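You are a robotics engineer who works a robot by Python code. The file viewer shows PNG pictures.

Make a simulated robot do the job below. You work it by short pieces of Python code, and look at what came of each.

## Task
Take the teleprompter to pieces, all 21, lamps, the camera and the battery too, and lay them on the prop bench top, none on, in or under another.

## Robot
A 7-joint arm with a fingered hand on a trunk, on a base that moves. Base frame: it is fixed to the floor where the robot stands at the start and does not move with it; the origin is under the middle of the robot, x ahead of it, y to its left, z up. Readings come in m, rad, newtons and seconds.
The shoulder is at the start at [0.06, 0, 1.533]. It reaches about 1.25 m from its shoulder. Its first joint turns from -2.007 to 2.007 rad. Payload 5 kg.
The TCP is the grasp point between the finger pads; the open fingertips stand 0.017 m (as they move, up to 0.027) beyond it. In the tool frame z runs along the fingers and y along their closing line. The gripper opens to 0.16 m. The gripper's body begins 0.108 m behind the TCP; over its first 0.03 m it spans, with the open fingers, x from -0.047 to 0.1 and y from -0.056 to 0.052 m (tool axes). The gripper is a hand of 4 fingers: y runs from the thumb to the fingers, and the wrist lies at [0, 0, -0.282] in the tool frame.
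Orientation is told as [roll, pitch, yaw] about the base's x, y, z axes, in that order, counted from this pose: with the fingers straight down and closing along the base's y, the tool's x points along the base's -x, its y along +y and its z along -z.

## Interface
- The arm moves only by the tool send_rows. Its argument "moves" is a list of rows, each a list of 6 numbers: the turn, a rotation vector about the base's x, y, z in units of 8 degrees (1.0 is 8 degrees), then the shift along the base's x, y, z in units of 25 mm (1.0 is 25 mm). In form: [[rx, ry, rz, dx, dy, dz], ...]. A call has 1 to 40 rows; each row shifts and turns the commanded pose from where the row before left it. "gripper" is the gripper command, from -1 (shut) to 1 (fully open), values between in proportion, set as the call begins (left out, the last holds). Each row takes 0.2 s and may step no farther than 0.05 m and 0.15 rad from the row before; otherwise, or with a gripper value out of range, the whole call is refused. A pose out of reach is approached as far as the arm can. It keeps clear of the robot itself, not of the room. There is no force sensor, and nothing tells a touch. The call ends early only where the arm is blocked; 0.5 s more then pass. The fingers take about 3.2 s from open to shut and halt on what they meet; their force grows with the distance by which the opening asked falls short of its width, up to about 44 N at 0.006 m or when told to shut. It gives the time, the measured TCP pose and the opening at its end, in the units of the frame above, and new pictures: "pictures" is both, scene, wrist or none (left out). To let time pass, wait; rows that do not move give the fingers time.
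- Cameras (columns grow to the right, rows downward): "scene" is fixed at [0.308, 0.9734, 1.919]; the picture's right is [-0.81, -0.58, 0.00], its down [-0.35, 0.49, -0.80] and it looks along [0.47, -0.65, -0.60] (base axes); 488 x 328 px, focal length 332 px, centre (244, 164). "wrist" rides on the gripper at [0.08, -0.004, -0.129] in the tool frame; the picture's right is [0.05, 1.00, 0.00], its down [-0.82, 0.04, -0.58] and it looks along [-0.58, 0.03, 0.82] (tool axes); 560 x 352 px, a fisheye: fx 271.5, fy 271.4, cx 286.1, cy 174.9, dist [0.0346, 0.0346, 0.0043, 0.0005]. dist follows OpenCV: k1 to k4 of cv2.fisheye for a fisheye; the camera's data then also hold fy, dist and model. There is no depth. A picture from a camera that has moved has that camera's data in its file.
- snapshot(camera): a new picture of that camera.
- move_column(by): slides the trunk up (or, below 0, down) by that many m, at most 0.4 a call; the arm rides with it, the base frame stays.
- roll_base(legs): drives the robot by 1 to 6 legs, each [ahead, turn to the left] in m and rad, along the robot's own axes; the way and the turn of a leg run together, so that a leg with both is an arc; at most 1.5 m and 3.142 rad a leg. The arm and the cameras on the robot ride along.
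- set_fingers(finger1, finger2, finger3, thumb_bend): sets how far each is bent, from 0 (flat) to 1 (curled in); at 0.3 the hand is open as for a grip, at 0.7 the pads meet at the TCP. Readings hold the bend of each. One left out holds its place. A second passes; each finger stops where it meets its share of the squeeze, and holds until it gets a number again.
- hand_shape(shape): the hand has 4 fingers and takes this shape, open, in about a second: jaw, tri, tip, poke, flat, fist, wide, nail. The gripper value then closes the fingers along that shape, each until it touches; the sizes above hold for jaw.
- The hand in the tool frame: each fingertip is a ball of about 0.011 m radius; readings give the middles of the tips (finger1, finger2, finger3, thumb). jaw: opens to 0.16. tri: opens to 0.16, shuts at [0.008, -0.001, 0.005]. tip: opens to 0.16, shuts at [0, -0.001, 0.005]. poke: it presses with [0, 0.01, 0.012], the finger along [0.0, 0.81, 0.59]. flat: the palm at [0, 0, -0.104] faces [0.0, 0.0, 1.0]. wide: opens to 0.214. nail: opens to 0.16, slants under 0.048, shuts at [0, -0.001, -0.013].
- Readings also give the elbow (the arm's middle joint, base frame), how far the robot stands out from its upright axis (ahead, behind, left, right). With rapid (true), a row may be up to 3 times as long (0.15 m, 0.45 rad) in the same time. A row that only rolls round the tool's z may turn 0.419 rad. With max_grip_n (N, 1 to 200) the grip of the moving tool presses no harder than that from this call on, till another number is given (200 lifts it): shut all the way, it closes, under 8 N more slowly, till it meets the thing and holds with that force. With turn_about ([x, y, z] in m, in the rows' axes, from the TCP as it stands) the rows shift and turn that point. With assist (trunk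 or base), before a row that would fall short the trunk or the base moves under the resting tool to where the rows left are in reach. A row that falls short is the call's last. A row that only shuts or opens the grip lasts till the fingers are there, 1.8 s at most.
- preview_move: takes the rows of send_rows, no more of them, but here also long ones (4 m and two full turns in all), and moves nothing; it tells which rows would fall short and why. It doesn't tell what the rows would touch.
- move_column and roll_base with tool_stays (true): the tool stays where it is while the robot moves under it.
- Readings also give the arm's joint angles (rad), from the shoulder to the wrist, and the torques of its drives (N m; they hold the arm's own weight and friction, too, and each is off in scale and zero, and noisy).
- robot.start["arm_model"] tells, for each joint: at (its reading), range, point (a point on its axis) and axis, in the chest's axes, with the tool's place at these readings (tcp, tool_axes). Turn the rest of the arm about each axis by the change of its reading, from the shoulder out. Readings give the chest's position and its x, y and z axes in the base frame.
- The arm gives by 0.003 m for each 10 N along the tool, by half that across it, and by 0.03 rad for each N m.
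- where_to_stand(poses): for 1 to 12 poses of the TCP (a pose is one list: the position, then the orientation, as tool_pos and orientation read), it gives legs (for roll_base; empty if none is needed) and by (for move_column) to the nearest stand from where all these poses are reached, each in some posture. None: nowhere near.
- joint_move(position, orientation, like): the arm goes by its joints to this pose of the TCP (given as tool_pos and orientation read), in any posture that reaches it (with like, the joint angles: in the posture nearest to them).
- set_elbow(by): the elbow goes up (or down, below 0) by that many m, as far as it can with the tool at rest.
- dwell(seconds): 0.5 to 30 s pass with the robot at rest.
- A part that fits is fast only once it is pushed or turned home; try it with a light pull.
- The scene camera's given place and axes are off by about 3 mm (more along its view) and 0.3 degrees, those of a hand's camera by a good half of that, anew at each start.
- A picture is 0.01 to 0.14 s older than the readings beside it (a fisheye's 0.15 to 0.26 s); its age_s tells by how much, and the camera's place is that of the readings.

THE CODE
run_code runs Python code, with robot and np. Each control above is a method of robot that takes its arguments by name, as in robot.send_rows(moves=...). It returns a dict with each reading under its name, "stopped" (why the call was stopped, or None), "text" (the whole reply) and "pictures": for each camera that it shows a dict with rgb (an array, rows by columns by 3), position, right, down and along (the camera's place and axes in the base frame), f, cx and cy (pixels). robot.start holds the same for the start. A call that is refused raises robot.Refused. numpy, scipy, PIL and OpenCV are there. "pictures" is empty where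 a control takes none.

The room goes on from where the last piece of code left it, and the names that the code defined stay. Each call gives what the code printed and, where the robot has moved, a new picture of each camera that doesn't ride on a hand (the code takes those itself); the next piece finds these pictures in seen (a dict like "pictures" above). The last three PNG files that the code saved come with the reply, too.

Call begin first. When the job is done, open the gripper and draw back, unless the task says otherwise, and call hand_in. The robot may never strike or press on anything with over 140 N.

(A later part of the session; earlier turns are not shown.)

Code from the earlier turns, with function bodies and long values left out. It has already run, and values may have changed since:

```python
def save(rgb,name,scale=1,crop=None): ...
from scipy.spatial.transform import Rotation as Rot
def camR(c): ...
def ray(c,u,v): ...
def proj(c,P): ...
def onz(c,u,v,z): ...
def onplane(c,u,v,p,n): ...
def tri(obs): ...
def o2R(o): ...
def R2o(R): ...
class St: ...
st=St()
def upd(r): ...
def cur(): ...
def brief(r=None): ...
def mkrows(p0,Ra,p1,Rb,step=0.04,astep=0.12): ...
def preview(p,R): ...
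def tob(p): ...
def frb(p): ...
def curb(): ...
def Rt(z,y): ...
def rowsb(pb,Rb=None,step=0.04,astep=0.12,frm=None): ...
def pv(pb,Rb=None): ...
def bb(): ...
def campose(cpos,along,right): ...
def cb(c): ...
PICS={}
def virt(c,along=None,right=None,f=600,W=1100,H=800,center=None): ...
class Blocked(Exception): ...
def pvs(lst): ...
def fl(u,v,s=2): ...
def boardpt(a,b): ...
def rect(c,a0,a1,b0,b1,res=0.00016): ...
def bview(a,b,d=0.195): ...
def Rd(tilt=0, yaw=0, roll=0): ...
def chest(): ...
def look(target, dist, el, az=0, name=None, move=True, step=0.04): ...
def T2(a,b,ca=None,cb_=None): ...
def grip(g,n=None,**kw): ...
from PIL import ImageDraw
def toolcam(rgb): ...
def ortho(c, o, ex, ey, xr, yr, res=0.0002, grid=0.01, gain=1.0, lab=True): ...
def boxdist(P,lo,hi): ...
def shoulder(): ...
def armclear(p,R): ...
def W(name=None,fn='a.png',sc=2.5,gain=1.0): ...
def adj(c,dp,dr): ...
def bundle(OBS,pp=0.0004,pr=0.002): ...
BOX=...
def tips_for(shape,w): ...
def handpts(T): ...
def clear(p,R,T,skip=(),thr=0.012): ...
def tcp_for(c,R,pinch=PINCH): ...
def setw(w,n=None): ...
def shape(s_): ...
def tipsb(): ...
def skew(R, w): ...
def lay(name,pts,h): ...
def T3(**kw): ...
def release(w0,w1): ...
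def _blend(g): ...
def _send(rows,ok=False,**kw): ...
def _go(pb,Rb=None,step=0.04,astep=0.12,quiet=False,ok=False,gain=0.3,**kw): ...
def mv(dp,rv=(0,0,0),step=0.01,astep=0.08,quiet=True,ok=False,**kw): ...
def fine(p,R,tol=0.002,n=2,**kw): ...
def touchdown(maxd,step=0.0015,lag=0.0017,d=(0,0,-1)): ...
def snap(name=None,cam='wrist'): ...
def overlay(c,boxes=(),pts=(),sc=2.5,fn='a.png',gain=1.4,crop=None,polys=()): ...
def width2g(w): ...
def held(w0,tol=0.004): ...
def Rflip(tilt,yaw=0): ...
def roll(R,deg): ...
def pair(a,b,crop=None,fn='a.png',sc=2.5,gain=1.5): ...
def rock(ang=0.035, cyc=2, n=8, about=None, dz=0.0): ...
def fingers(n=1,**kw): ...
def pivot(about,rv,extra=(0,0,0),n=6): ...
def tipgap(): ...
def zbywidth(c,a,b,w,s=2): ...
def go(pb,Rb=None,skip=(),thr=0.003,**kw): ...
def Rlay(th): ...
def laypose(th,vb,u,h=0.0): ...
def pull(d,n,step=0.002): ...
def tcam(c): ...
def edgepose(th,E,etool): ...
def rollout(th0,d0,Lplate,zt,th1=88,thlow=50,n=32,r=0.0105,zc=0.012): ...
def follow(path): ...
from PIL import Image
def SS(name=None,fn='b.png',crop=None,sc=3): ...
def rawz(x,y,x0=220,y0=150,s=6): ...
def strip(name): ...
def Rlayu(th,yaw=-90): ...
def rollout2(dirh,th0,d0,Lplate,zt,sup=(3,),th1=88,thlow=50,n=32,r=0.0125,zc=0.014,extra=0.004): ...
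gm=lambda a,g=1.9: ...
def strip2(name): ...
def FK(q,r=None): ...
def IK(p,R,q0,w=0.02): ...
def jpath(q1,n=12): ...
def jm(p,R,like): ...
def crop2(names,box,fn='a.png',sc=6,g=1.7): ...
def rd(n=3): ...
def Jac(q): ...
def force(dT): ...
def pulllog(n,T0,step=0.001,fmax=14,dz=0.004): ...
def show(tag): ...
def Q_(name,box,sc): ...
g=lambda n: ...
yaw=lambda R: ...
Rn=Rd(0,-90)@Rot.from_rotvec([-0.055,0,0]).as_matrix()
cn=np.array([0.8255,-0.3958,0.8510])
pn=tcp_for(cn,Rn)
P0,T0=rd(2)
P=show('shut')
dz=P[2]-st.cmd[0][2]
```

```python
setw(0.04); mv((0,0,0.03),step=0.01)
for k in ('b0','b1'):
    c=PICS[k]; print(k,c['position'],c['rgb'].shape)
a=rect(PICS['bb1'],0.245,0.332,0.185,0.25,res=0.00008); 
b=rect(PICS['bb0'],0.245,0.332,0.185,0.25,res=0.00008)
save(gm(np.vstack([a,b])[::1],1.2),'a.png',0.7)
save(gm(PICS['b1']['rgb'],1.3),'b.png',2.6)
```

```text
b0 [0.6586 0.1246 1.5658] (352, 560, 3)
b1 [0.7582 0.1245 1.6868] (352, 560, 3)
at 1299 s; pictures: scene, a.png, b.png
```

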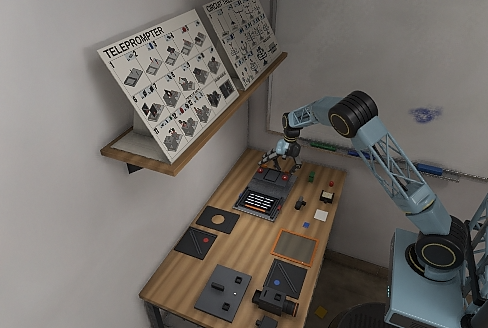

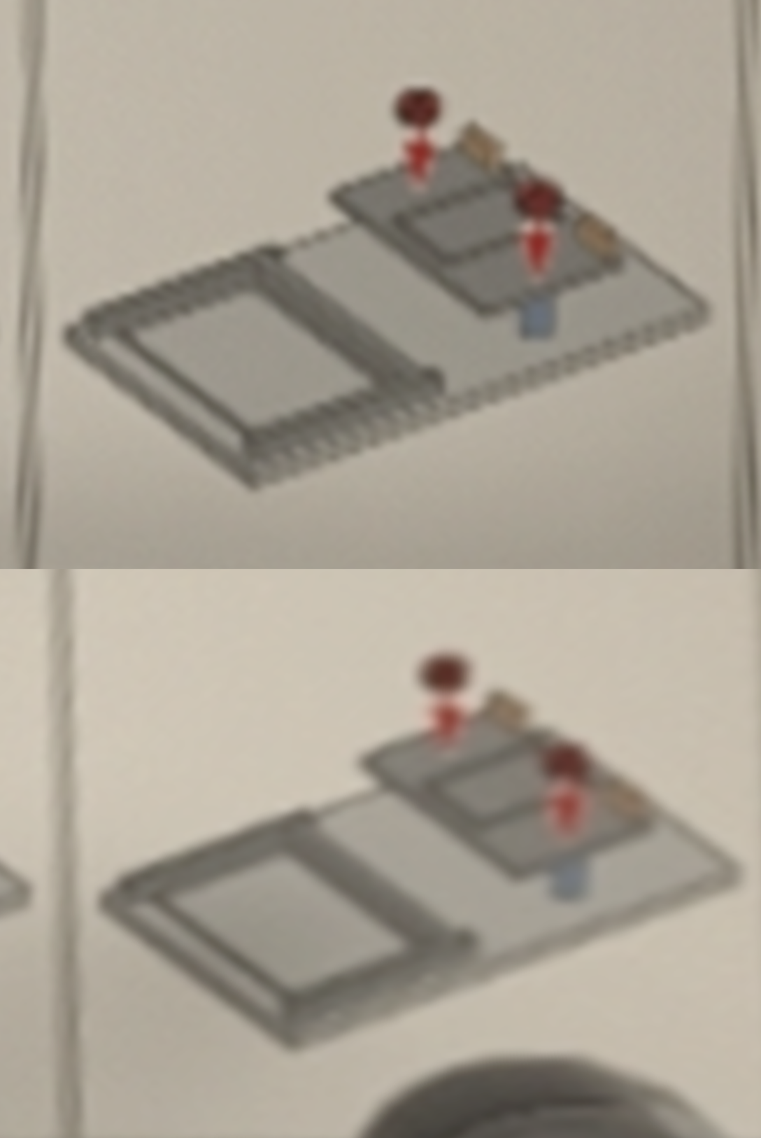

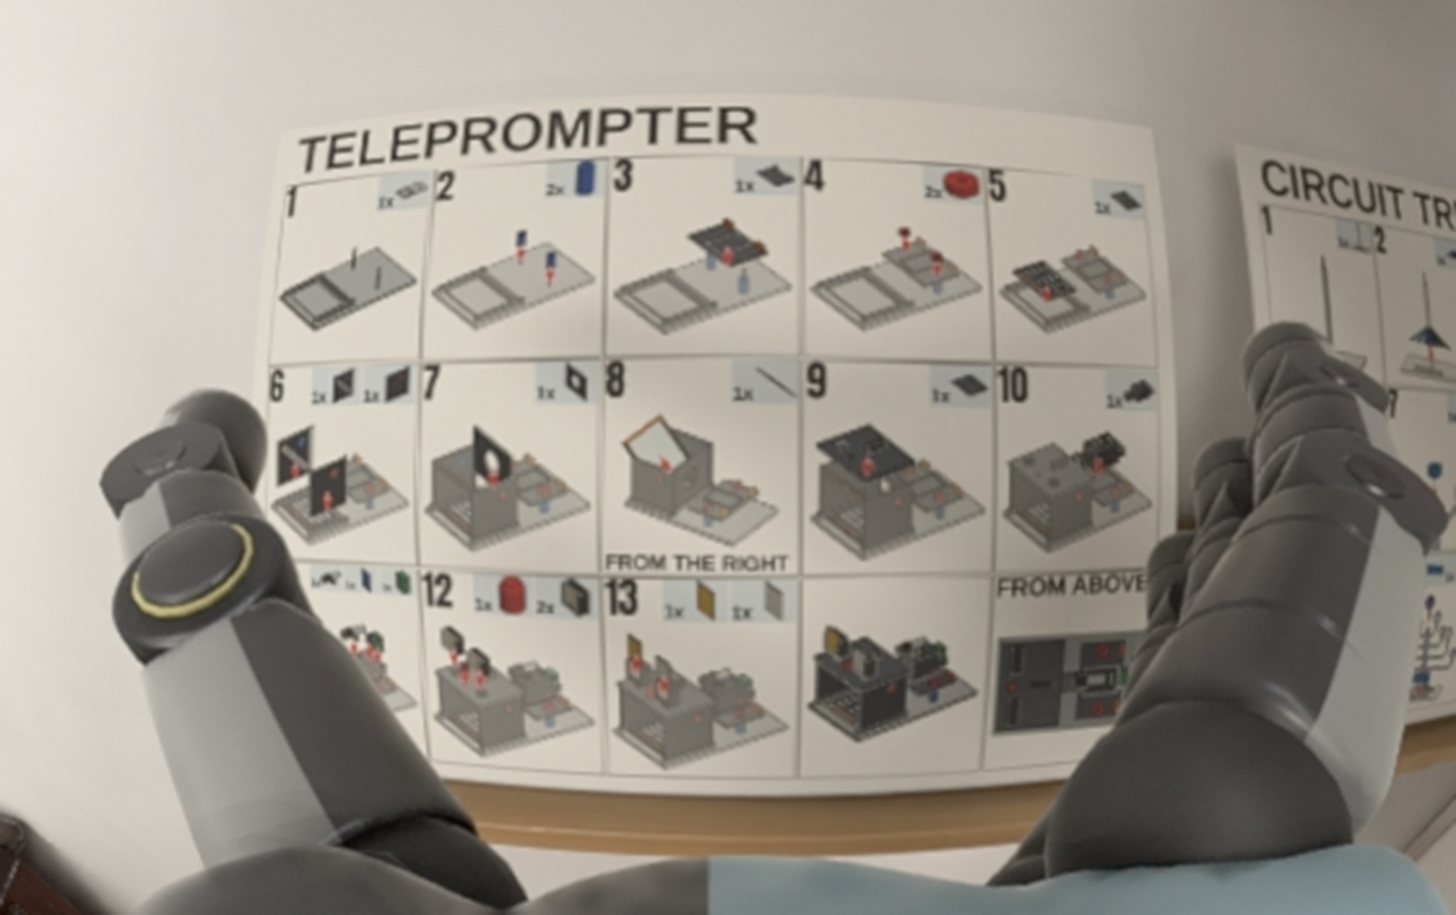

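```python
shape('nail'); setw(0.037)
Rn=Rd(0,-75); PN=np.array([0,-0.001,-0.0128])
cn=np.array([0.8265,-0.395,0.853]); pn=tcp_for(cn,Rn,PN)
fine(pn+[0,0,0.02],Rn,thr=-0.004); P0,T0=rd(2)
go(pn+[0,0,0.003],Rn,step=0.004,thr=-0.006,quiet=True); print(tipsb()[[1,3]].round(4))
c=snap('n_l'); p,R=curb()
a=ortho(c,(0,0,0.8537),(1,0,0),(0,1,0),(0.875,0.78),(-0.425,-0.365),res=0.00008,gain=1.7,grid=0.005); save(a,'a.png',1)
```

```text
t 1305.5 P [ 0.8267 -0.3939  0.8595] z [-0.001 -0.001 -1.   ] y [ 0.966  0.259 -0.001] w 0.0364 stop None q [ 0.21  0.81 -0.53  1.57  0.48  0.9  -1.16] elb [ 0.57 -0.11  1.4 ]
Traceback (most recent call last):
  File "code203", line 5, in <module>
    go(pn+[0,0,0.003],Rn,step=0.004,thr=-0.006,quiet=True); print(tipsb()[[1,3]].round(4))
    ~~^^^^^^^^^^^^^^^^^^^^^^^^^^^^^^^^^^^^^^^^^^^^^^^^^^^^
  File "code103", line 9, in go
    if cl: raise Blocked('hand clearance %s at %.2f'%(cl,t))
           ^^^^^^^^^^^^^^^^^^^^^^^^^^^^^^^^^^^^^^^^^^^^^^^^^
Blocked: hand clearance [('nutF', 'f3.0', -6.4)] at 1.00
at 1306 s; pictures: scene
```

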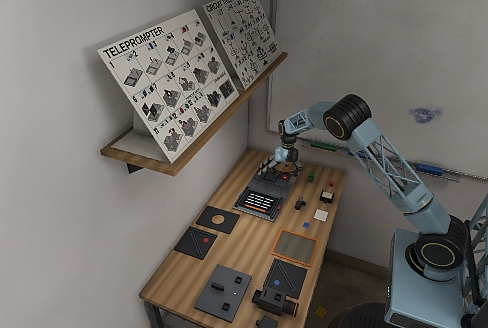

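```python
mv((0,0,0.03),step=0.01)
Rn=Rd(0,-45); cn=np.array([0.9635,-0.396,0.853]); pn=tcp_for(cn,Rn,PN)
print(clear(pn,Rn,st.r['fingertips'],thr=0.01),armclear(pn,Rn))
go(pn+[0,0,0.05],Rn,quiet=True); fine(pn+[0,0,0.02],Rn,thr=-0.004)
go(pn+[0,0,0.004],Rn,step=0.004,thr=-0.006,quiet=True); print(tipsb()[[1,3]].round(4)); P0,T0=rd(2)
def topv(name,ctr,z=0.8537,r=0.04,res=0.0001,fn='a.png'):
    c=snap(name); a=ortho(c,(0,0,z),(1,0,0),(0,1,0),(ctr[0]+r,ctr[0]-r),(ctr[1]-r,ctr[1]+r),res=res,gain=1.7,grid=0.005)
    im=Image.fromarray(a); d=ImageDraw.Draw(im); T=tipsb()[[1,3]]
    d.line([((ctr[0]+r-t[0])/res,(t[1]-ctr[1]+r)/res) for t in T],fill=(0,255,0)); a=np.array(im)
    if fn: save(a,fn,1)
    return a
topv('n_m',cn)
```

```text
[('nutF', 'th.0', -2.7), ('sled', 'f2.0', 1.7), ('rim', 'th.0', 3.4), ('tabF', 'th.0', 9.4)] (0.155, 0.061)
t 1309.5 P [ 0.9643 -0.3949  0.8597] z [-0.005  0.004 -1.   ] y [ 0.709  0.705 -0.001] w 0.0364 stop None q [ 0.27  1.01 -0.41  1.11  0.39  1.1  -1.46] elb [ 0.62 -0.14  1.32]
[[ 0.9843 -0.3756  0.8558]
 [ 0.9418 -0.4175  0.8579]]
at 1312 s; pictures: scene, a.png
```

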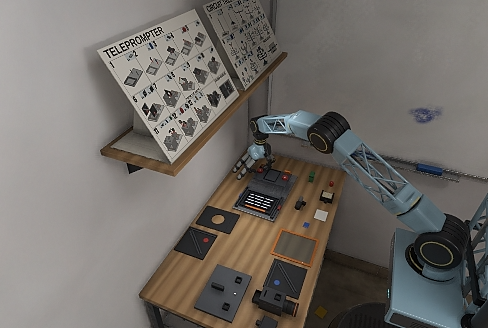

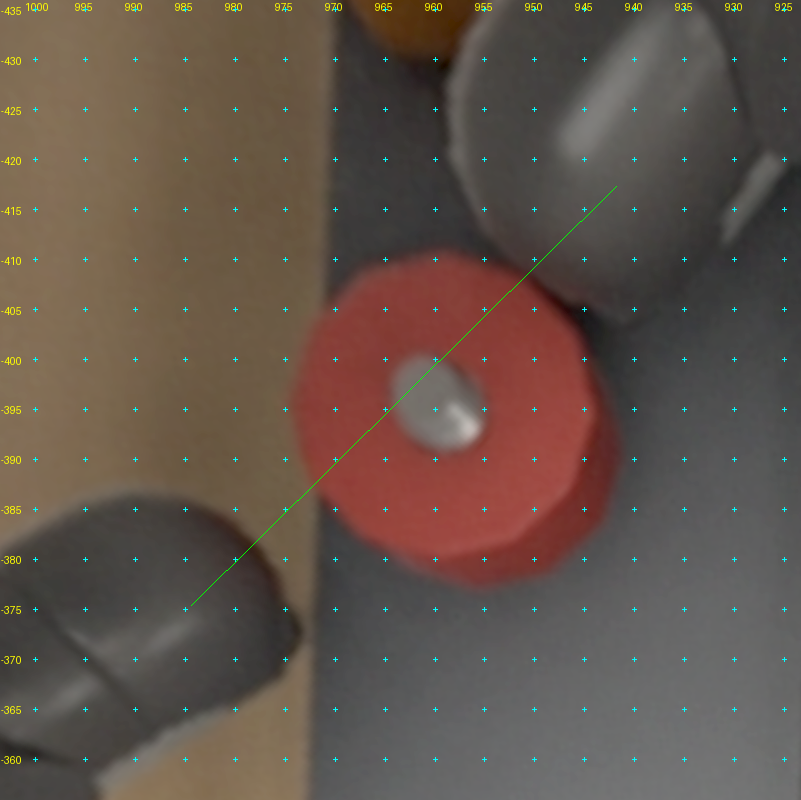

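```python
cn=np.array([0.9595,-0.3955,0.853]); pn=tcp_for(cn,Rn,PN)
go(pn+[0,0,0.004],Rn,step=0.002,thr=-0.008,quiet=True,gain=0); P0,T0=rd(2); print(P0,pn)
for i in range(8):
    mv((0,0,-0.0015)); P,T=rd(1); F=force(T-T0); lag=st.cmd[0][2]-P[2]; print(P.round(4),round(lag*1000,1),F,tipsb()[[1,3]].round(4).tolist())
    if lag<-0.002: break
setw(0,6); show('soft'); setw(0,35); P=show('shut'); print(st.cmd[0].round(4),tipsb().round(4))
topv('n_n',cn)
```

```text
[ 0.9602 -0.3942  0.8427] [ 0.9602 -0.3948  0.8402]
[ 0.9617 -0.3938  0.8422] 0.5 [-0.7  0.5  2. ] [[0.9821, -0.3742, 0.854], [0.9396, -0.4161, 0.8561]]
[ 0.9603 -0.3943  0.8403] 0.9 [ 0.9 -1.5 -1.1] [[0.9808, -0.3747, 0.8521], [0.9383, -0.4166, 0.8542]]
[ 0.9605 -0.3945  0.84  ] -0.3 [ 1.4 -0.5 -1.2] [[0.981, -0.3749, 0.8517], [0.9385, -0.4168, 0.854]]
[ 0.9608 -0.3943  0.8398] -1.6 [ 1.5 -0.6 -6. ] [[0.9799, -0.3742, 0.8512], [0.9387, -0.4166, 0.8538]]
[ 0.9608 -0.3945  0.8396] -2.9 [ 0.6 -0.5 -7.4] [[0.9799, -0.3744, 0.8509], [0.9388, -0.4168, 0.8537]]
soft [ 0.9613 -0.3937  0.84  ] -3.3 [ 2.1 -2.1 -8. ] 0.041
shut [ 0.9605 -0.3936  0.8375] -0.8 [ 0.6 -0.4 -2.7] 0.0379
[ 0.9602 -0.3948  0.8367] [[ 1.0059 -0.305   0.8343]
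 [ 0.9722 -0.3826  0.8518]
 [ 1.0496 -0.3471  0.8331]
 [ 0.945  -0.409   0.8523]]
at 1323 s; pictures: scene, a.png
```

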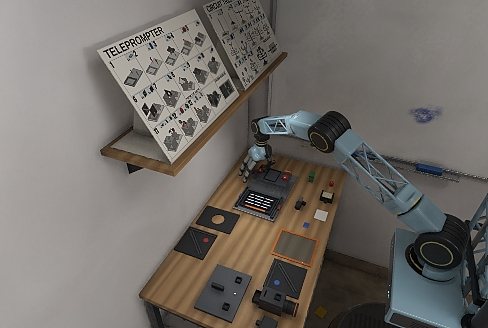

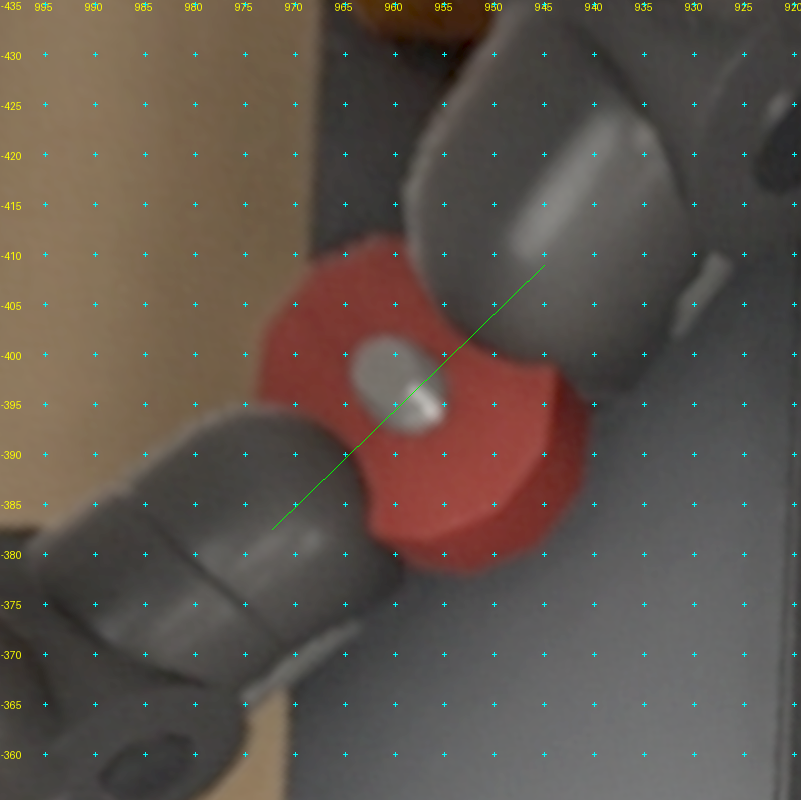

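```python
mv((0,0,0.001))
pulllog(14,T0,step=0.0015,fmax=26,dz=0.005)
snap('n_o'); crop2(['n_n','n_o'],(210,150,350,270),sc=5,g=1.8)
```

```text
[ 0.9604 -0.3935  0.8388] 0.4 [ 2. -1. -1.] 0.0375
[ 0.9603 -0.3935  0.8394] 1.3 [-2.8 -1.3  4.3] 0.0375
[ 0.9613 -0.3958  0.8392] 3.0 [-0.1 -1.4  5.4] 0.0375
[ 0.9614 -0.3958  0.8396] 4.1 [-0.   0.3  7.9] 0.0376
[ 0.9596 -0.3942  0.8401] 5.1 [ 1.5 -0.8 12.2] 0.0374
[ 0.9606 -0.3946  0.8402] 6.5 [ 2.  -2.6 15.4] 0.0374
[ 0.9613 -0.3956  0.8413] 6.9 [ 1.4 -1.8 14.3] 0.0372
[ 0.9614 -0.3955  0.8415] 8.2 [-0.6 -0.5 21.1] 0.0372
[ 0.9601 -0.3938  0.8438] 7.4 [ 0.4  0.9 21.2] 0.0366
at 1331 s; pictures: scene, a.png
```

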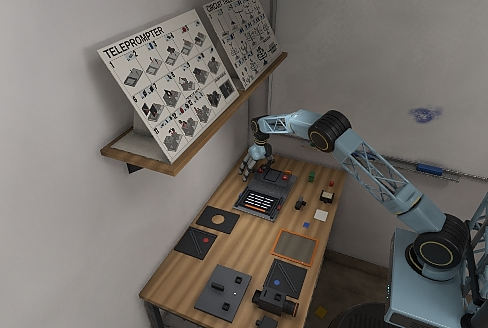

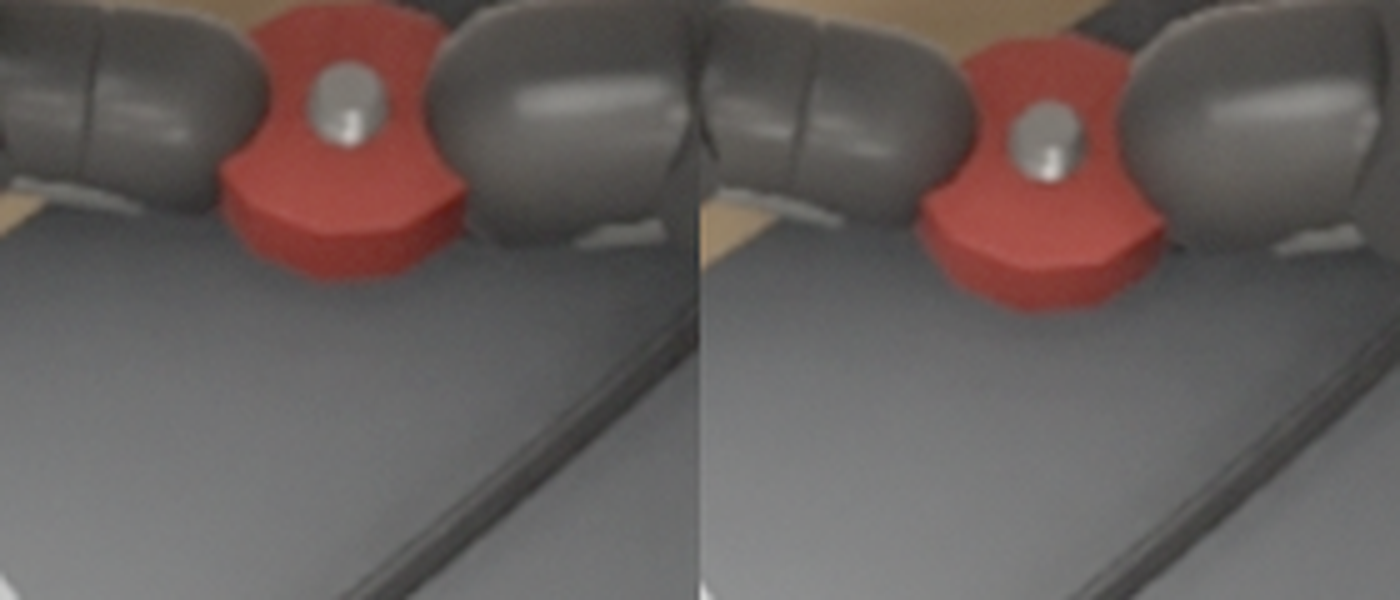

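```python
mv((0,0,-0.009),step=0.003); setw(0.034); topv('n_p',cn,fn='b.png')
go(pn+[0,0,0.001],Rn,step=0.002,thr=-0.009,quiet=True,gain=0); mv((0,0,-0.003),step=0.0015); show('down')
setw(0,35); P=show('shut'); mv((0,0,0.002)); P,Tq=rd(3)
about=np.array([0.9595,-0.3955,0.852])
ims=[topv('n_q0',cn,r=0.025,res=0.00014,fn=None)]
for i in range(3):
    pivot(about,(0,0,np.radians(5)),n=2); P,T=rd(2); print(P.round(4),round(yaw(st.cmd[1]),1),round(yaw(curb()[1]),1),(T-Tq).round(2),tipgap()); ims.append(topv('n_q%d'%(i+1),cn,r=0.025,res=0.00014,fn=None))
save(np.hstack(ims),'a.png',1)
```

```text
down [ 0.9597 -0.3943  0.8391] -0.9 [-1.  -0.1 -3.3] 0.0577
shut [ 0.9596 -0.3954  0.8388] -0.6 [ 3.2  2.8 -3.8] 0.0371
[ 0.9597 -0.3968  0.8399] 50.0 49.6 [-0.49  0.48  0.55 -0.14  0.22 -0.48 -0.29] 0.0371
[ 0.9591 -0.3949  0.8387] 55.0 53.7 [ 0.33 -2.14 -0.3  -0.77 -0.95 -0.57 -0.9 ] 0.0371
[ 0.962  -0.3919  0.8388] 60.0 57.7 [ 2.   -2.08 -1.94 -1.91 -2.09 -0.71 -1.58] 0.038
at 1348 s; pictures: scene, b.png, a.png
```

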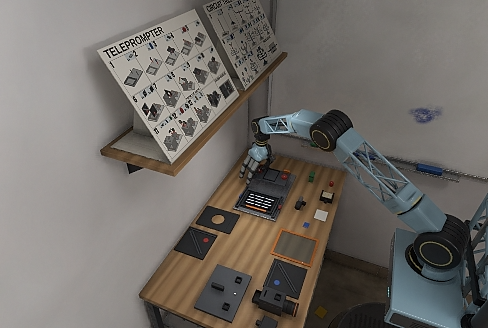

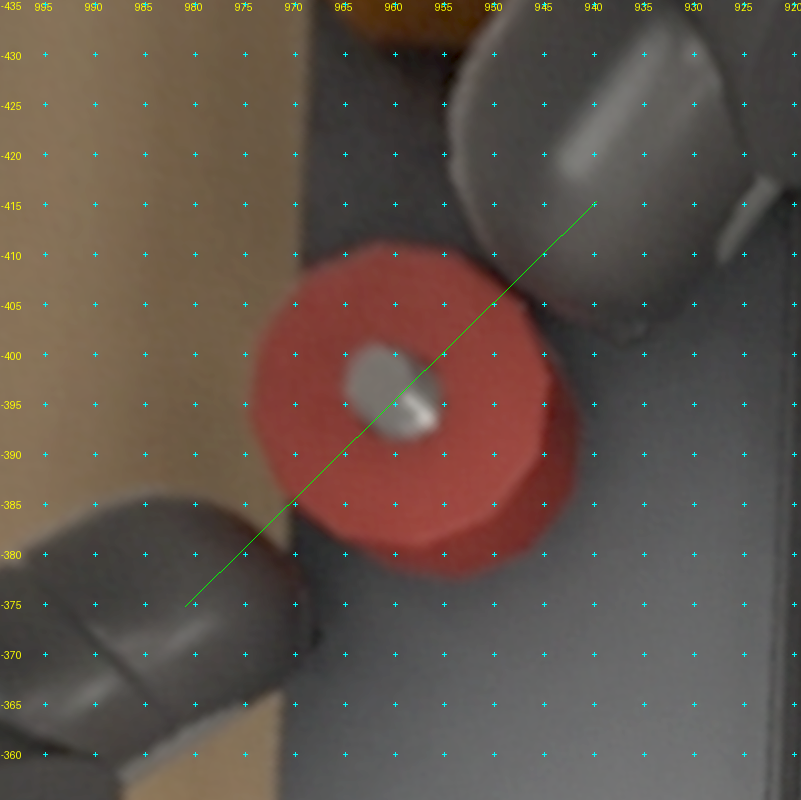

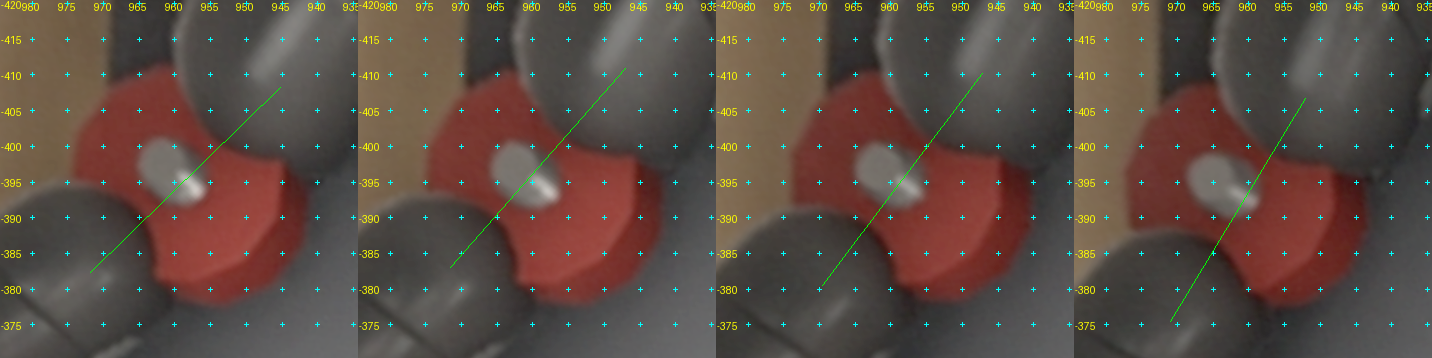

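```python
for i in range(3):
    pivot(about,(0,0,np.radians(-5)),n=2); P,T=rd(1); print(P.round(4),round(yaw(st.cmd[1]),1),round(yaw(curb()[1]),1),(T-Tq).round(2),tipgap())
setw(0.036); a=topv('n_r',cn); bb()
```

```text
[ 0.9606 -0.3936  0.8412] 55.0 55.2 [ 3.82  1.18 -2.71  0.36 -1.29 -0.2  -0.05] 0.0358
[ 0.9605 -0.3934  0.8411] 50.0 50.6 [ 5.07  3.35 -2.68  2.73 -1.27  0.27  0.2 ] 0.0358
[ 0.9605 -0.3933  0.8411] 45.0 45.7 [ 4.58  3.4  -2.76  2.69 -1.38  0.39  0.05] 0.0358
t 1357.4 P [ 0.9608 -0.3937  0.8414] z [-0.005 -0.005 -1.   ] y [ 0.703  0.711 -0.007] w 0.0357 stop None q [ 0.27  1.02 -0.4   1.13  0.38  1.07 -1.47] elb [ 0.62 -0.14  1.31]
at 1357 s; pictures: scene, a.png
```

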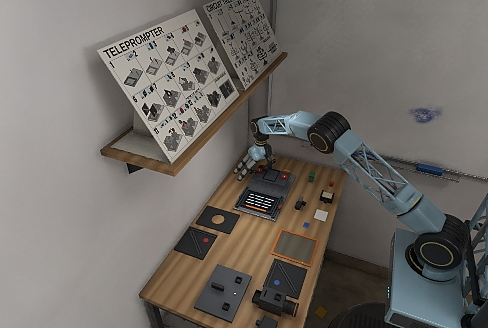

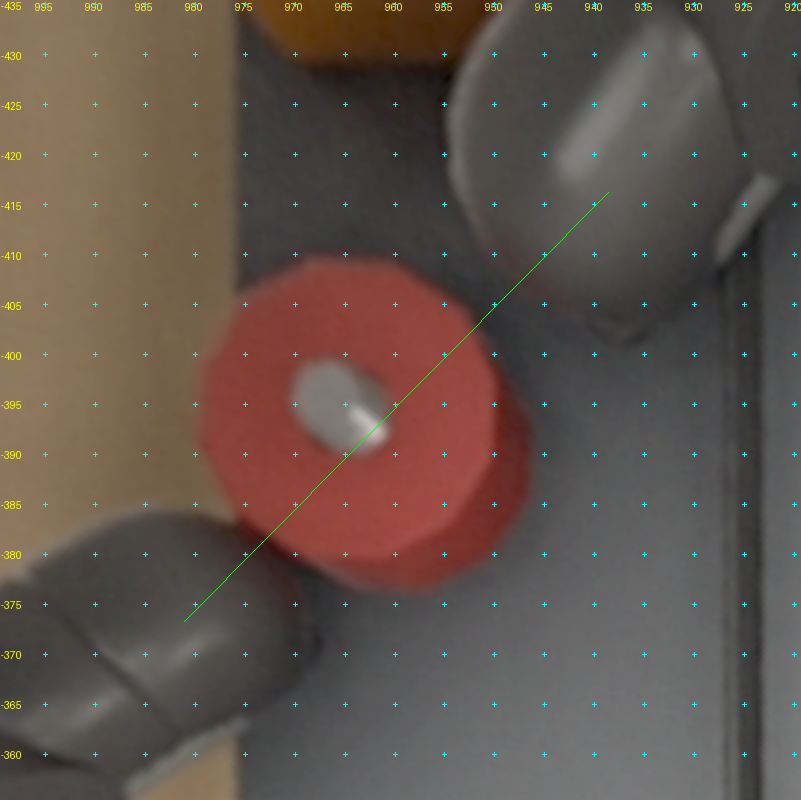

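```python
cn=np.array([0.9643,-0.3943,0.853]); pn=tcp_for(cn,Rn,PN)
mv((0,0,0.004)); go(pn+[0,0,0.003],Rn,step=0.002,thr=-0.009,quiet=True,gain=0); P0,T0=rd(2)
mv((0,0,-0.0055),step=0.0015); show('down')
setw(0,6); setw(0,35); P=show('shut'); topv('n_s',cn,fn='b.png')
mv((0,0,0.002))
pulllog(9,T0,step=0.0025,fmax=29,dz=0.011)
snap('n_t'); crop2(['n_s','n_t'],(210,150,350,270),sc=5,g=1.8)
```

```text
down [ 0.9654 -0.3924  0.8401] -2.4 [ 0.9 -2.2 -6.7] 0.0596
shut [ 0.9647 -0.3942  0.8395] -1.8 [-1.7  2.7 -3.9] 0.0445
[ 0.9653 -0.3939  0.8399] 2.3 [-0.5  1.2  7.2] 0.0423
at 1367 s; pictures: scene, b.png, a.png
```

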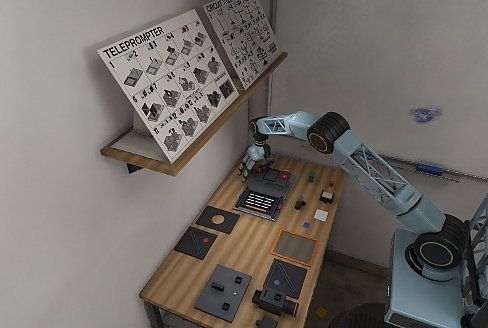

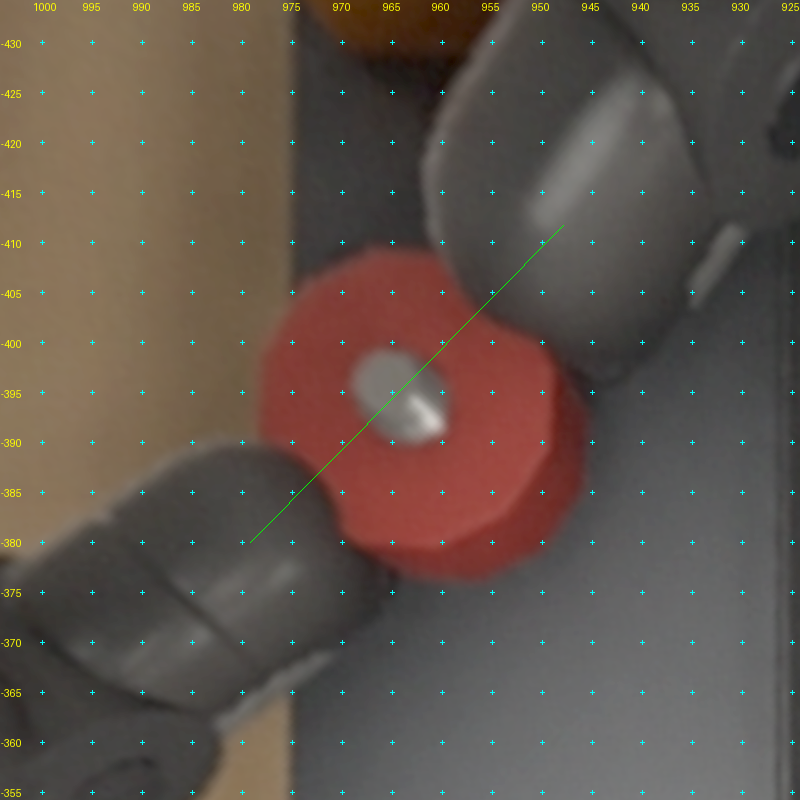

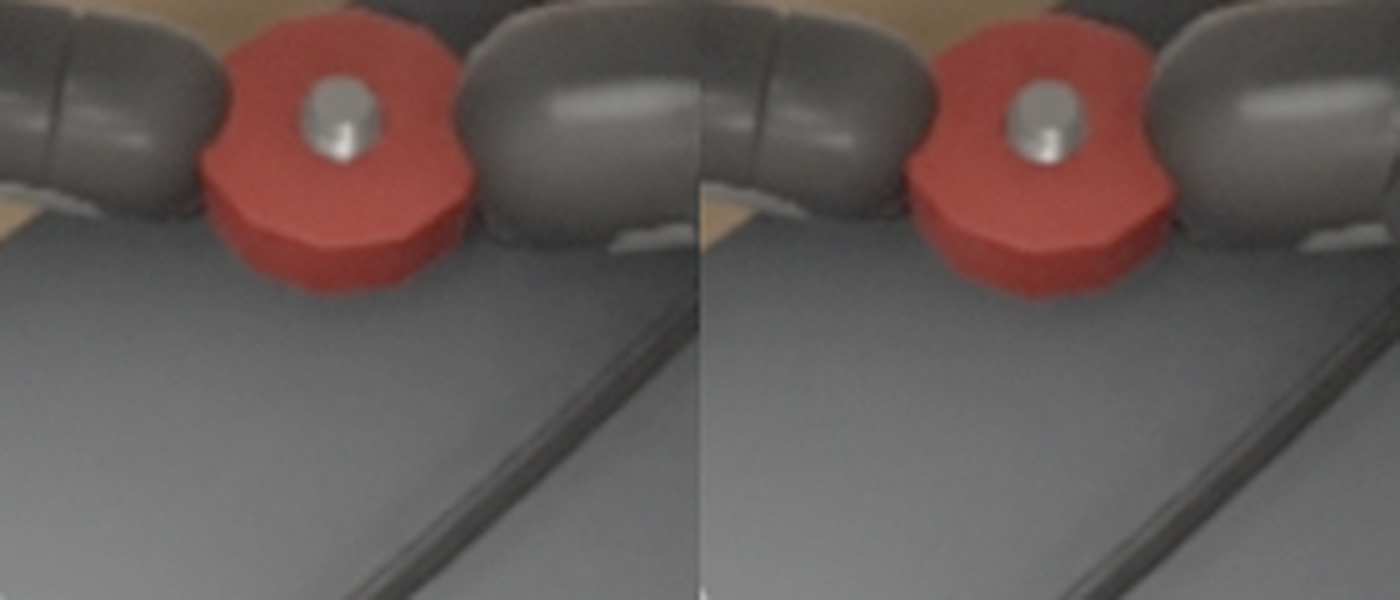

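```python
mv((0,0,-0.005),step=0.0025); setw(0.033); mv((0,0,-0.0015)); show('down')
setw(0,6); show('soft'); setw(0,40); P=show('shut'); snap('n_u')
mv((0,0,P[2]-st.cmd[0][2]))
z0=P[2]
for i in range(9):
    mv((0,0,0.003)); P,T=rd(1); lag=st.cmd[0][2]-P[2]; F=force(T-T0); print(P.round(4),round(lag*1000,1),F,round(tipgap(),4),st.r['fingertips'][1][2],st.r['fingertips'][3][2])
    if F[2]>29 or (i>1 and lag<0.002) or tipgap()<0.032: break
snap('n_v'); crop2(['n_u','n_v'],(180,130,380,330),sc=3.5,g=1.8)
```

```text
down [ 0.9674 -0.3929  0.8401] -4.4 [-1.  -0.3 -6.9] 0.0556
soft [ 0.9649 -0.3959  0.8394] -3.7 [ 1.3  1.6 -8. ] 0.0482
shut [ 0.9652 -0.3961  0.8381] -2.4 [ 1.5  2.2 -6.8] 0.0442
[ 0.9654 -0.3958  0.8392] 1.9 [-1.1  6.2  4.1] 0.0432 -0.0128 -0.0141
[ 0.9653 -0.3954  0.8396] 4.5 [-1.7  4.7 10.8] 0.0427 -0.0128 -0.0142
[ 0.9649 -0.3946  0.8407] 6.4 [ 1.   4.  13.4] 0.0427 -0.0123 -0.0142
[ 0.9646 -0.3948  0.8415] 8.6 [-2.1  3.7 17.1] 0.0427 -0.0123 -0.0142
[ 0.9643 -0.3938  0.8432] 9.9 [-1.3  4.2 18.9] 0.0429 -0.0119 -0.0142
[ 0.9653 -0.3938  0.8472] 8.9 [-0.5  3.1 18.9] 0.0438 -0.0109 -0.0133
[ 0.9647 -0.3934  0.8491] 10.0 [-0.1 -0.4 22.9] 0.0426 -0.0107 -0.0133
[ 0.9652 -0.3925  0.8516] 10.5 [ 2.8 -3.8 21.5] 0.0433 -0.0107 -0.013
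[ 0.9639 -0.3905  0.8568] 8.3 [ 4.6 -4.5 19.1] 0.0428 -0.01 -0.0131
at 1385 s; pictures: scene, a.png
```

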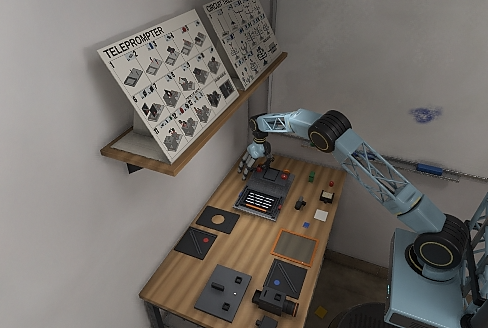

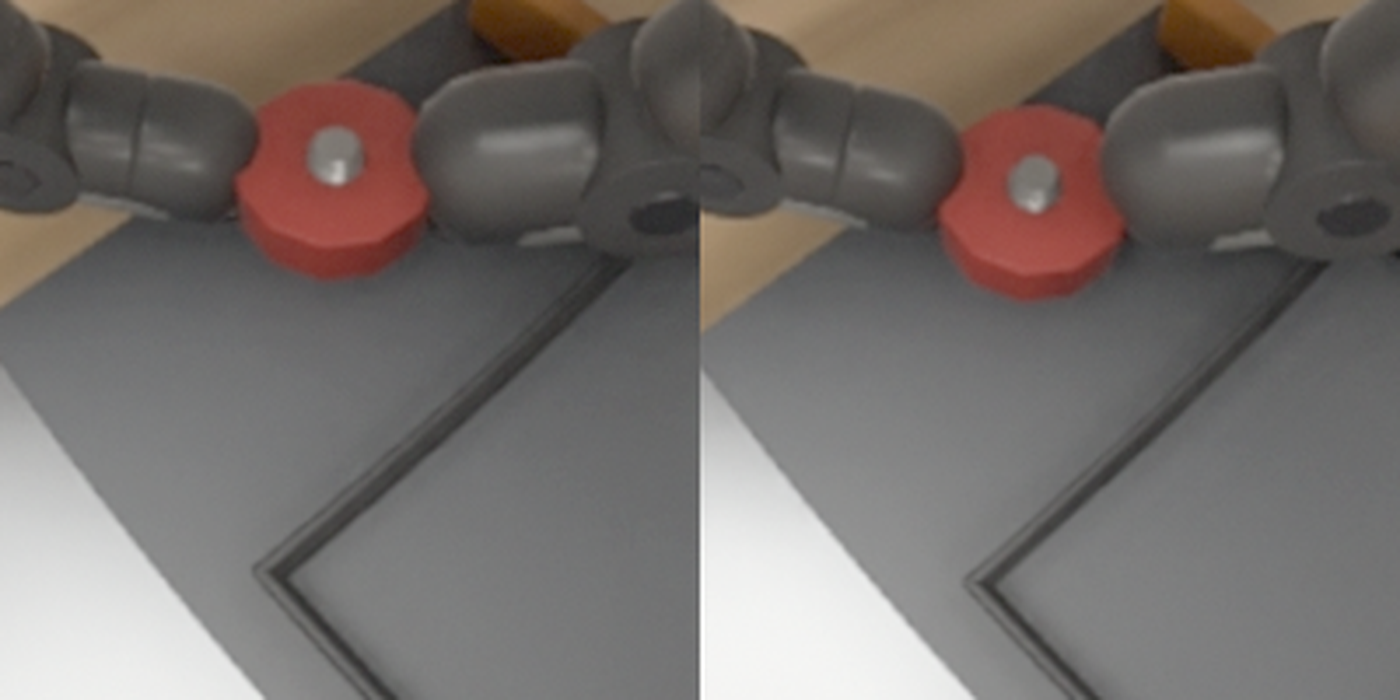

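```python
for i in range(10):
    mv((0,0,-0.003),step=0.0015); P,T=rd(1); lag=st.cmd[0][2]-P[2]; F=force(T-T0); print(P.round(4),round(lag*1000,1),F,round(tipgap(),4))
    if lag<0.0005: break
setw(0.037); topv('n_w',cn); mv((0,0,0.03),step=0.01)
```

```text
[ 0.9655 -0.3922  0.8543] 7.8 [ 2.4 -2.8 17.8] 0.0428
[ 0.9664 -0.3931  0.8527] 6.4 [-0.6 -2.6 18.4] 0.0428
[ 0.9668 -0.3921  0.8507] 5.4 [-1.6 -2.2 17.3] 0.0419
[ 0.9668 -0.394   0.8473] 5.8 [-2.2 -0.8 15.9] 0.0419
[ 0.9683 -0.3932  0.8479] 2.2 [-3.  -2.6  9.5] 0.0432
[ 0.9683 -0.3932  0.8478] -0.7 [-1.2 -1.9  3.5] 0.0432
at 1395 s; pictures: scene, a.png
```

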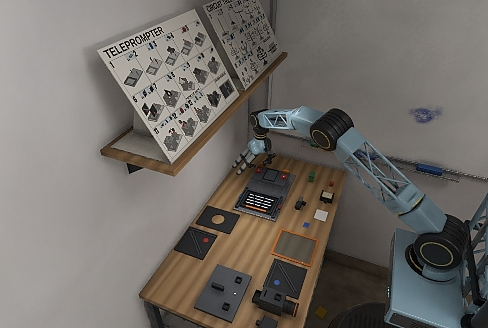

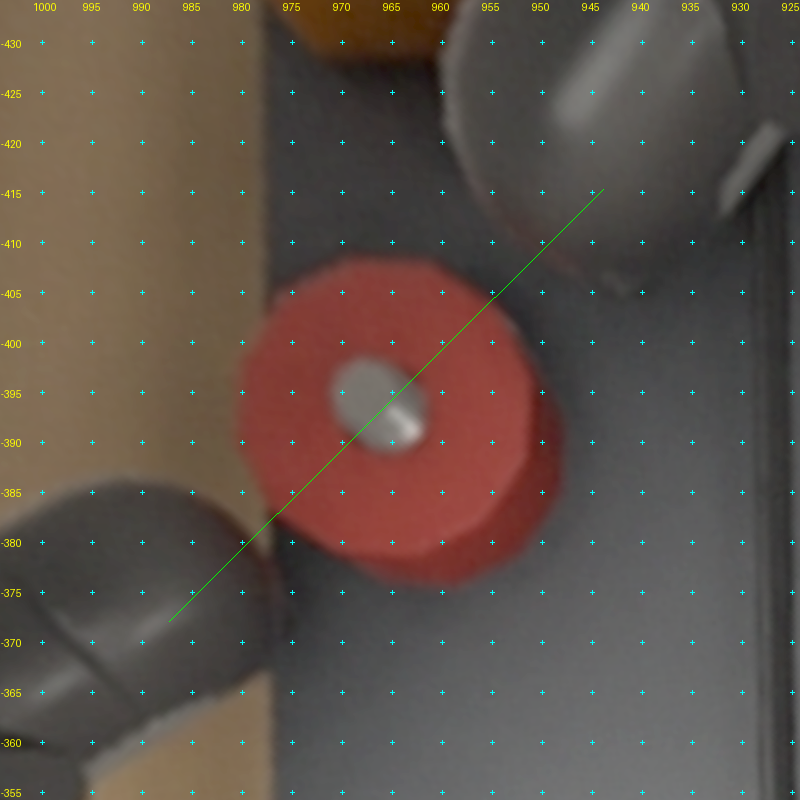

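```python
shape('jaw'); setw(0.16)
go((0.90,-0.33,0.95),Rd(0,-90),quiet=True)
for el in (4,):
    p,R=look((0.897,-0.395,0.848),0.19,el,-90,move=False); print(clear(p,R,st.r['fingertips'],thr=0.02),pvs([(p+[0,0.02,0.04],R),(p,R)]))
```

```text
P [ 0.898 -0.356  0.843] wrist [ 0.898 -0.138  1.022] tips [[0.991, -0.345, 0.82], [0.989, -0.364, 0.843], [0.987, -0.383, 0.867], [0.805, -0.358, 0.837]]
[('sled', 'th.0', -8.1), ('nutF', 'f3.0', 4.3), ('base', 'f1.0', 14.5), ('nutN', 'th.0', 16.5)] 4 every row is in reach
at 1398 s; pictures: scene
```

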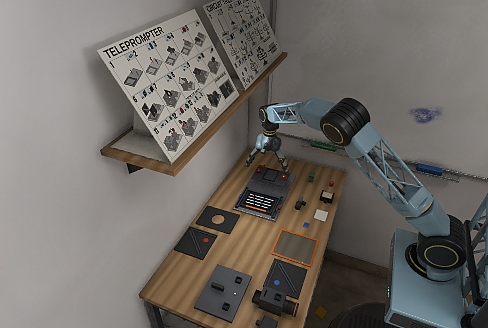

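```python
shape('wide'); grip(1); grip(1); print(st.r['fingertips'])
p,R=look((0.897,-0.395,0.852),0.17,2,-90,move=False); cl=clear(p,R,st.r['fingertips'],thr=0.02); print(cl)
if all(x[2]>6 for x in cl):
    go(p+[0,0.04,0.05],R,quiet=True); go(p,R,step=0.015); c=snap('n_x')
    a=ortho(c,(0,-0.393,0),(1,0,0),(0,0,1),(0.995,0.935),(0.87,0.79),res=0.0001,gain=1.7,grid=0.005)
    b=ortho(c,(0,-0.396,0),(1,0,0),(0,0,1),(0.86,0.80),(0.87,0.79),res=0.0001,gain=1.7,grid=0.005)
    save(np.hstack([a,b]),'a.png',1); W('n_x','b.png',2.5,1.6)
```

```text
[[0.0296, 0.1183, -0.0113], [-0.0003, 0.1196, -0.0121], [-0.0296, 0.1178, -0.0114], [-0.0004, -0.1196, -0.015]]
P [ 0.898 -0.377  0.845] wrist [ 0.898 -0.152  1.016] tips [[1.018, -0.353, 0.833], [1.018, -0.37, 0.858], [1.014, -0.389, 0.881], [0.779, -0.361, 0.85]]
[('sled', 'f1.1', 6.0)]
at 1400 s; pictures: scene
```

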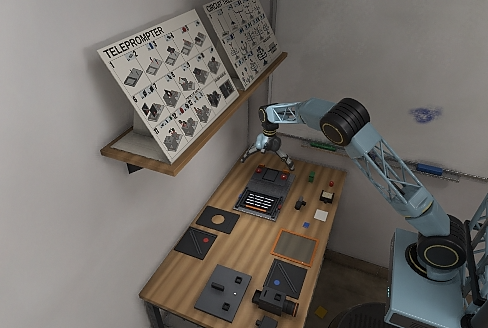

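```python
p,R=look((0.897,-0.395,0.852),0.185,3,-90,move=False); cl=clear(p,R,st.r['fingertips'],thr=0.02); print(cl)
go(p+[0,0.04,0.05],R,quiet=True); go(p,R,step=0.015); c=snap('n_x')
a=ortho(c,(0,-0.393,0),(1,0,0),(0,0,1),(0.995,0.935),(0.87,0.79),res=0.0001,gain=1.7,grid=0.005)
b=ortho(c,(0,-0.396,0),(1,0,0),(0,0,1),(0.86,0.80),(0.87,0.79),res=0.0001,gain=1.7,grid=0.005)
save(np.hstack([a,b]),'a.png',1); W('n_x','b.png',2.5,1.6)
```

```text
P [ 0.898 -0.361  0.846] wrist [ 0.898 -0.14   1.021] tips [[1.018, -0.338, 0.835], [1.018, -0.356, 0.859], [1.014, -0.374, 0.881], [0.779, -0.346, 0.851]]
[('sled', 'f1.1', 17.3)]
t 1403.7 P [ 0.8987 -0.3606  0.8455] z [ 0.006 -0.784 -0.62 ] y [ 0.999 -0.024  0.04 ] w 0.2127 stop None q [-0.49  1.25 -1.09  1.65  0.2   0.51 -0.16] elb [0.64 0.18 1.22]
at 1405 s; pictures: scene, a.png, b.png
```

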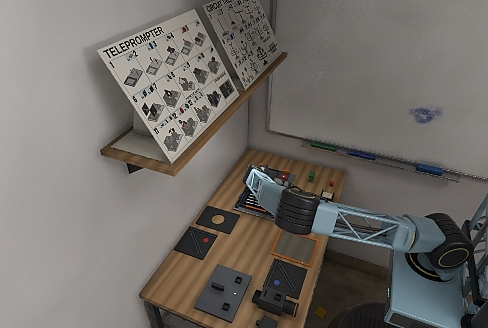

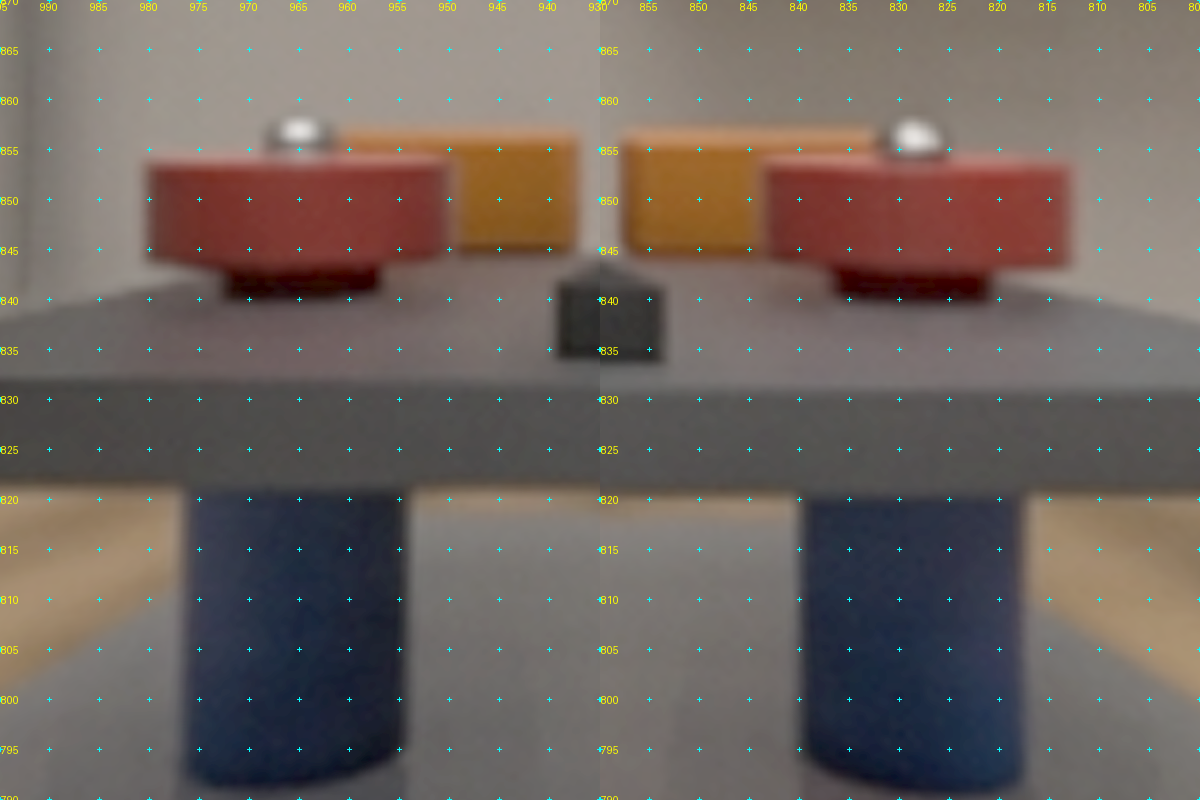

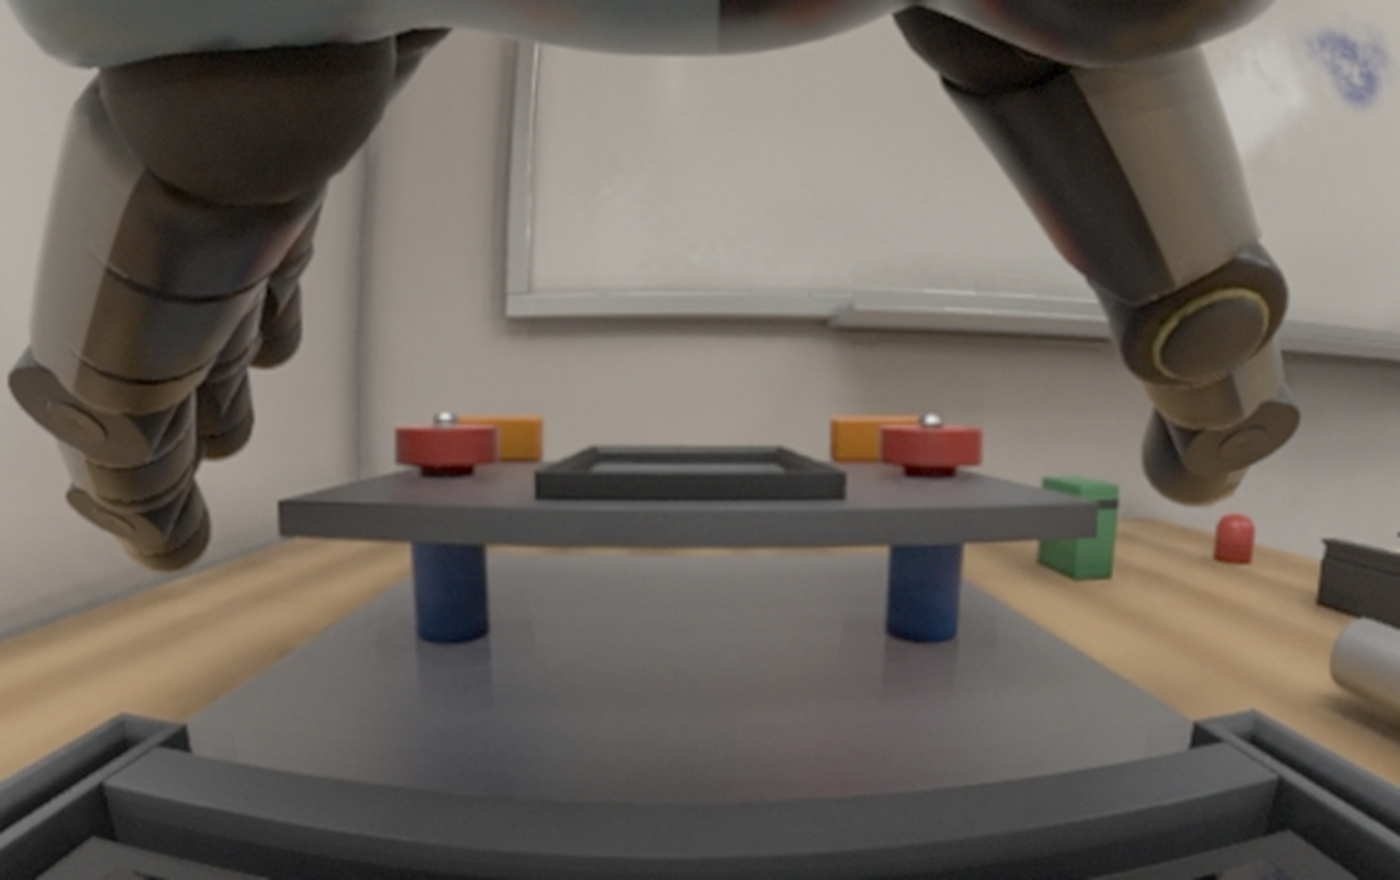

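```python
go(st.cmd[0]+[0,0.03,0.06],quiet=True); go((0.93,-0.36,0.93),Rd(0,-120),quiet=True)
shape('nail'); setw(0.037)
BOX['nutF']=((0.955,-0.404,0.844),(0.976,-0.383,0.854)); BOX['nutN']=((0.814,-0.411,0.844),(0.844,-0.381,0.854)); BOX['tabF']=((0.948,-0.447,0.84),(0.982,-0.437,0.856)); BOX['rim']=((0.864,-0.443,0.84),(0.934,-0.348,0.8455))
Rn=Rd(0,-133); cn=np.array([0.9655,-0.3935,0.853]); pn=tcp_for(cn,Rn,PN)
print(clear(pn,Rn,st.r['fingertips'],thr=0.01),armclear(pn,Rn),pvs([(pn+[0,0,0.05],Rn),(pn,Rn)]))
go(pn+[0,0,0.05],Rn,quiet=True); fine(pn+[0,0,0.02],Rn,thr=-0.004)
go(pn+[0,0,0.005],Rn,step=0.004,thr=-0.006,quiet=True); print(tipsb()[[1,3]].round(4)); topv('n_y',cn)
```

```text
[('sled', 'f2.0', 1.9), ('rim', 'th.0', 2.0), ('nutF', 'f2.0', 4.0)] (0.155, 0.057) 2 every row is in reach
t 1414.1 P [ 0.9646 -0.3937  0.8606] z [-0.001 -0.002 -1.   ] y [ 0.729 -0.685  0.001] w 0.0375 stop None q [ 0.13  1.09 -0.73  1.1   0.69  1.18 -0.07] elb [ 0.65 -0.09  1.28]
[[ 0.988  -0.4139  0.8555]
 [ 0.9445 -0.3724  0.8579]]
at 1416 s; pictures: scene, a.png
```

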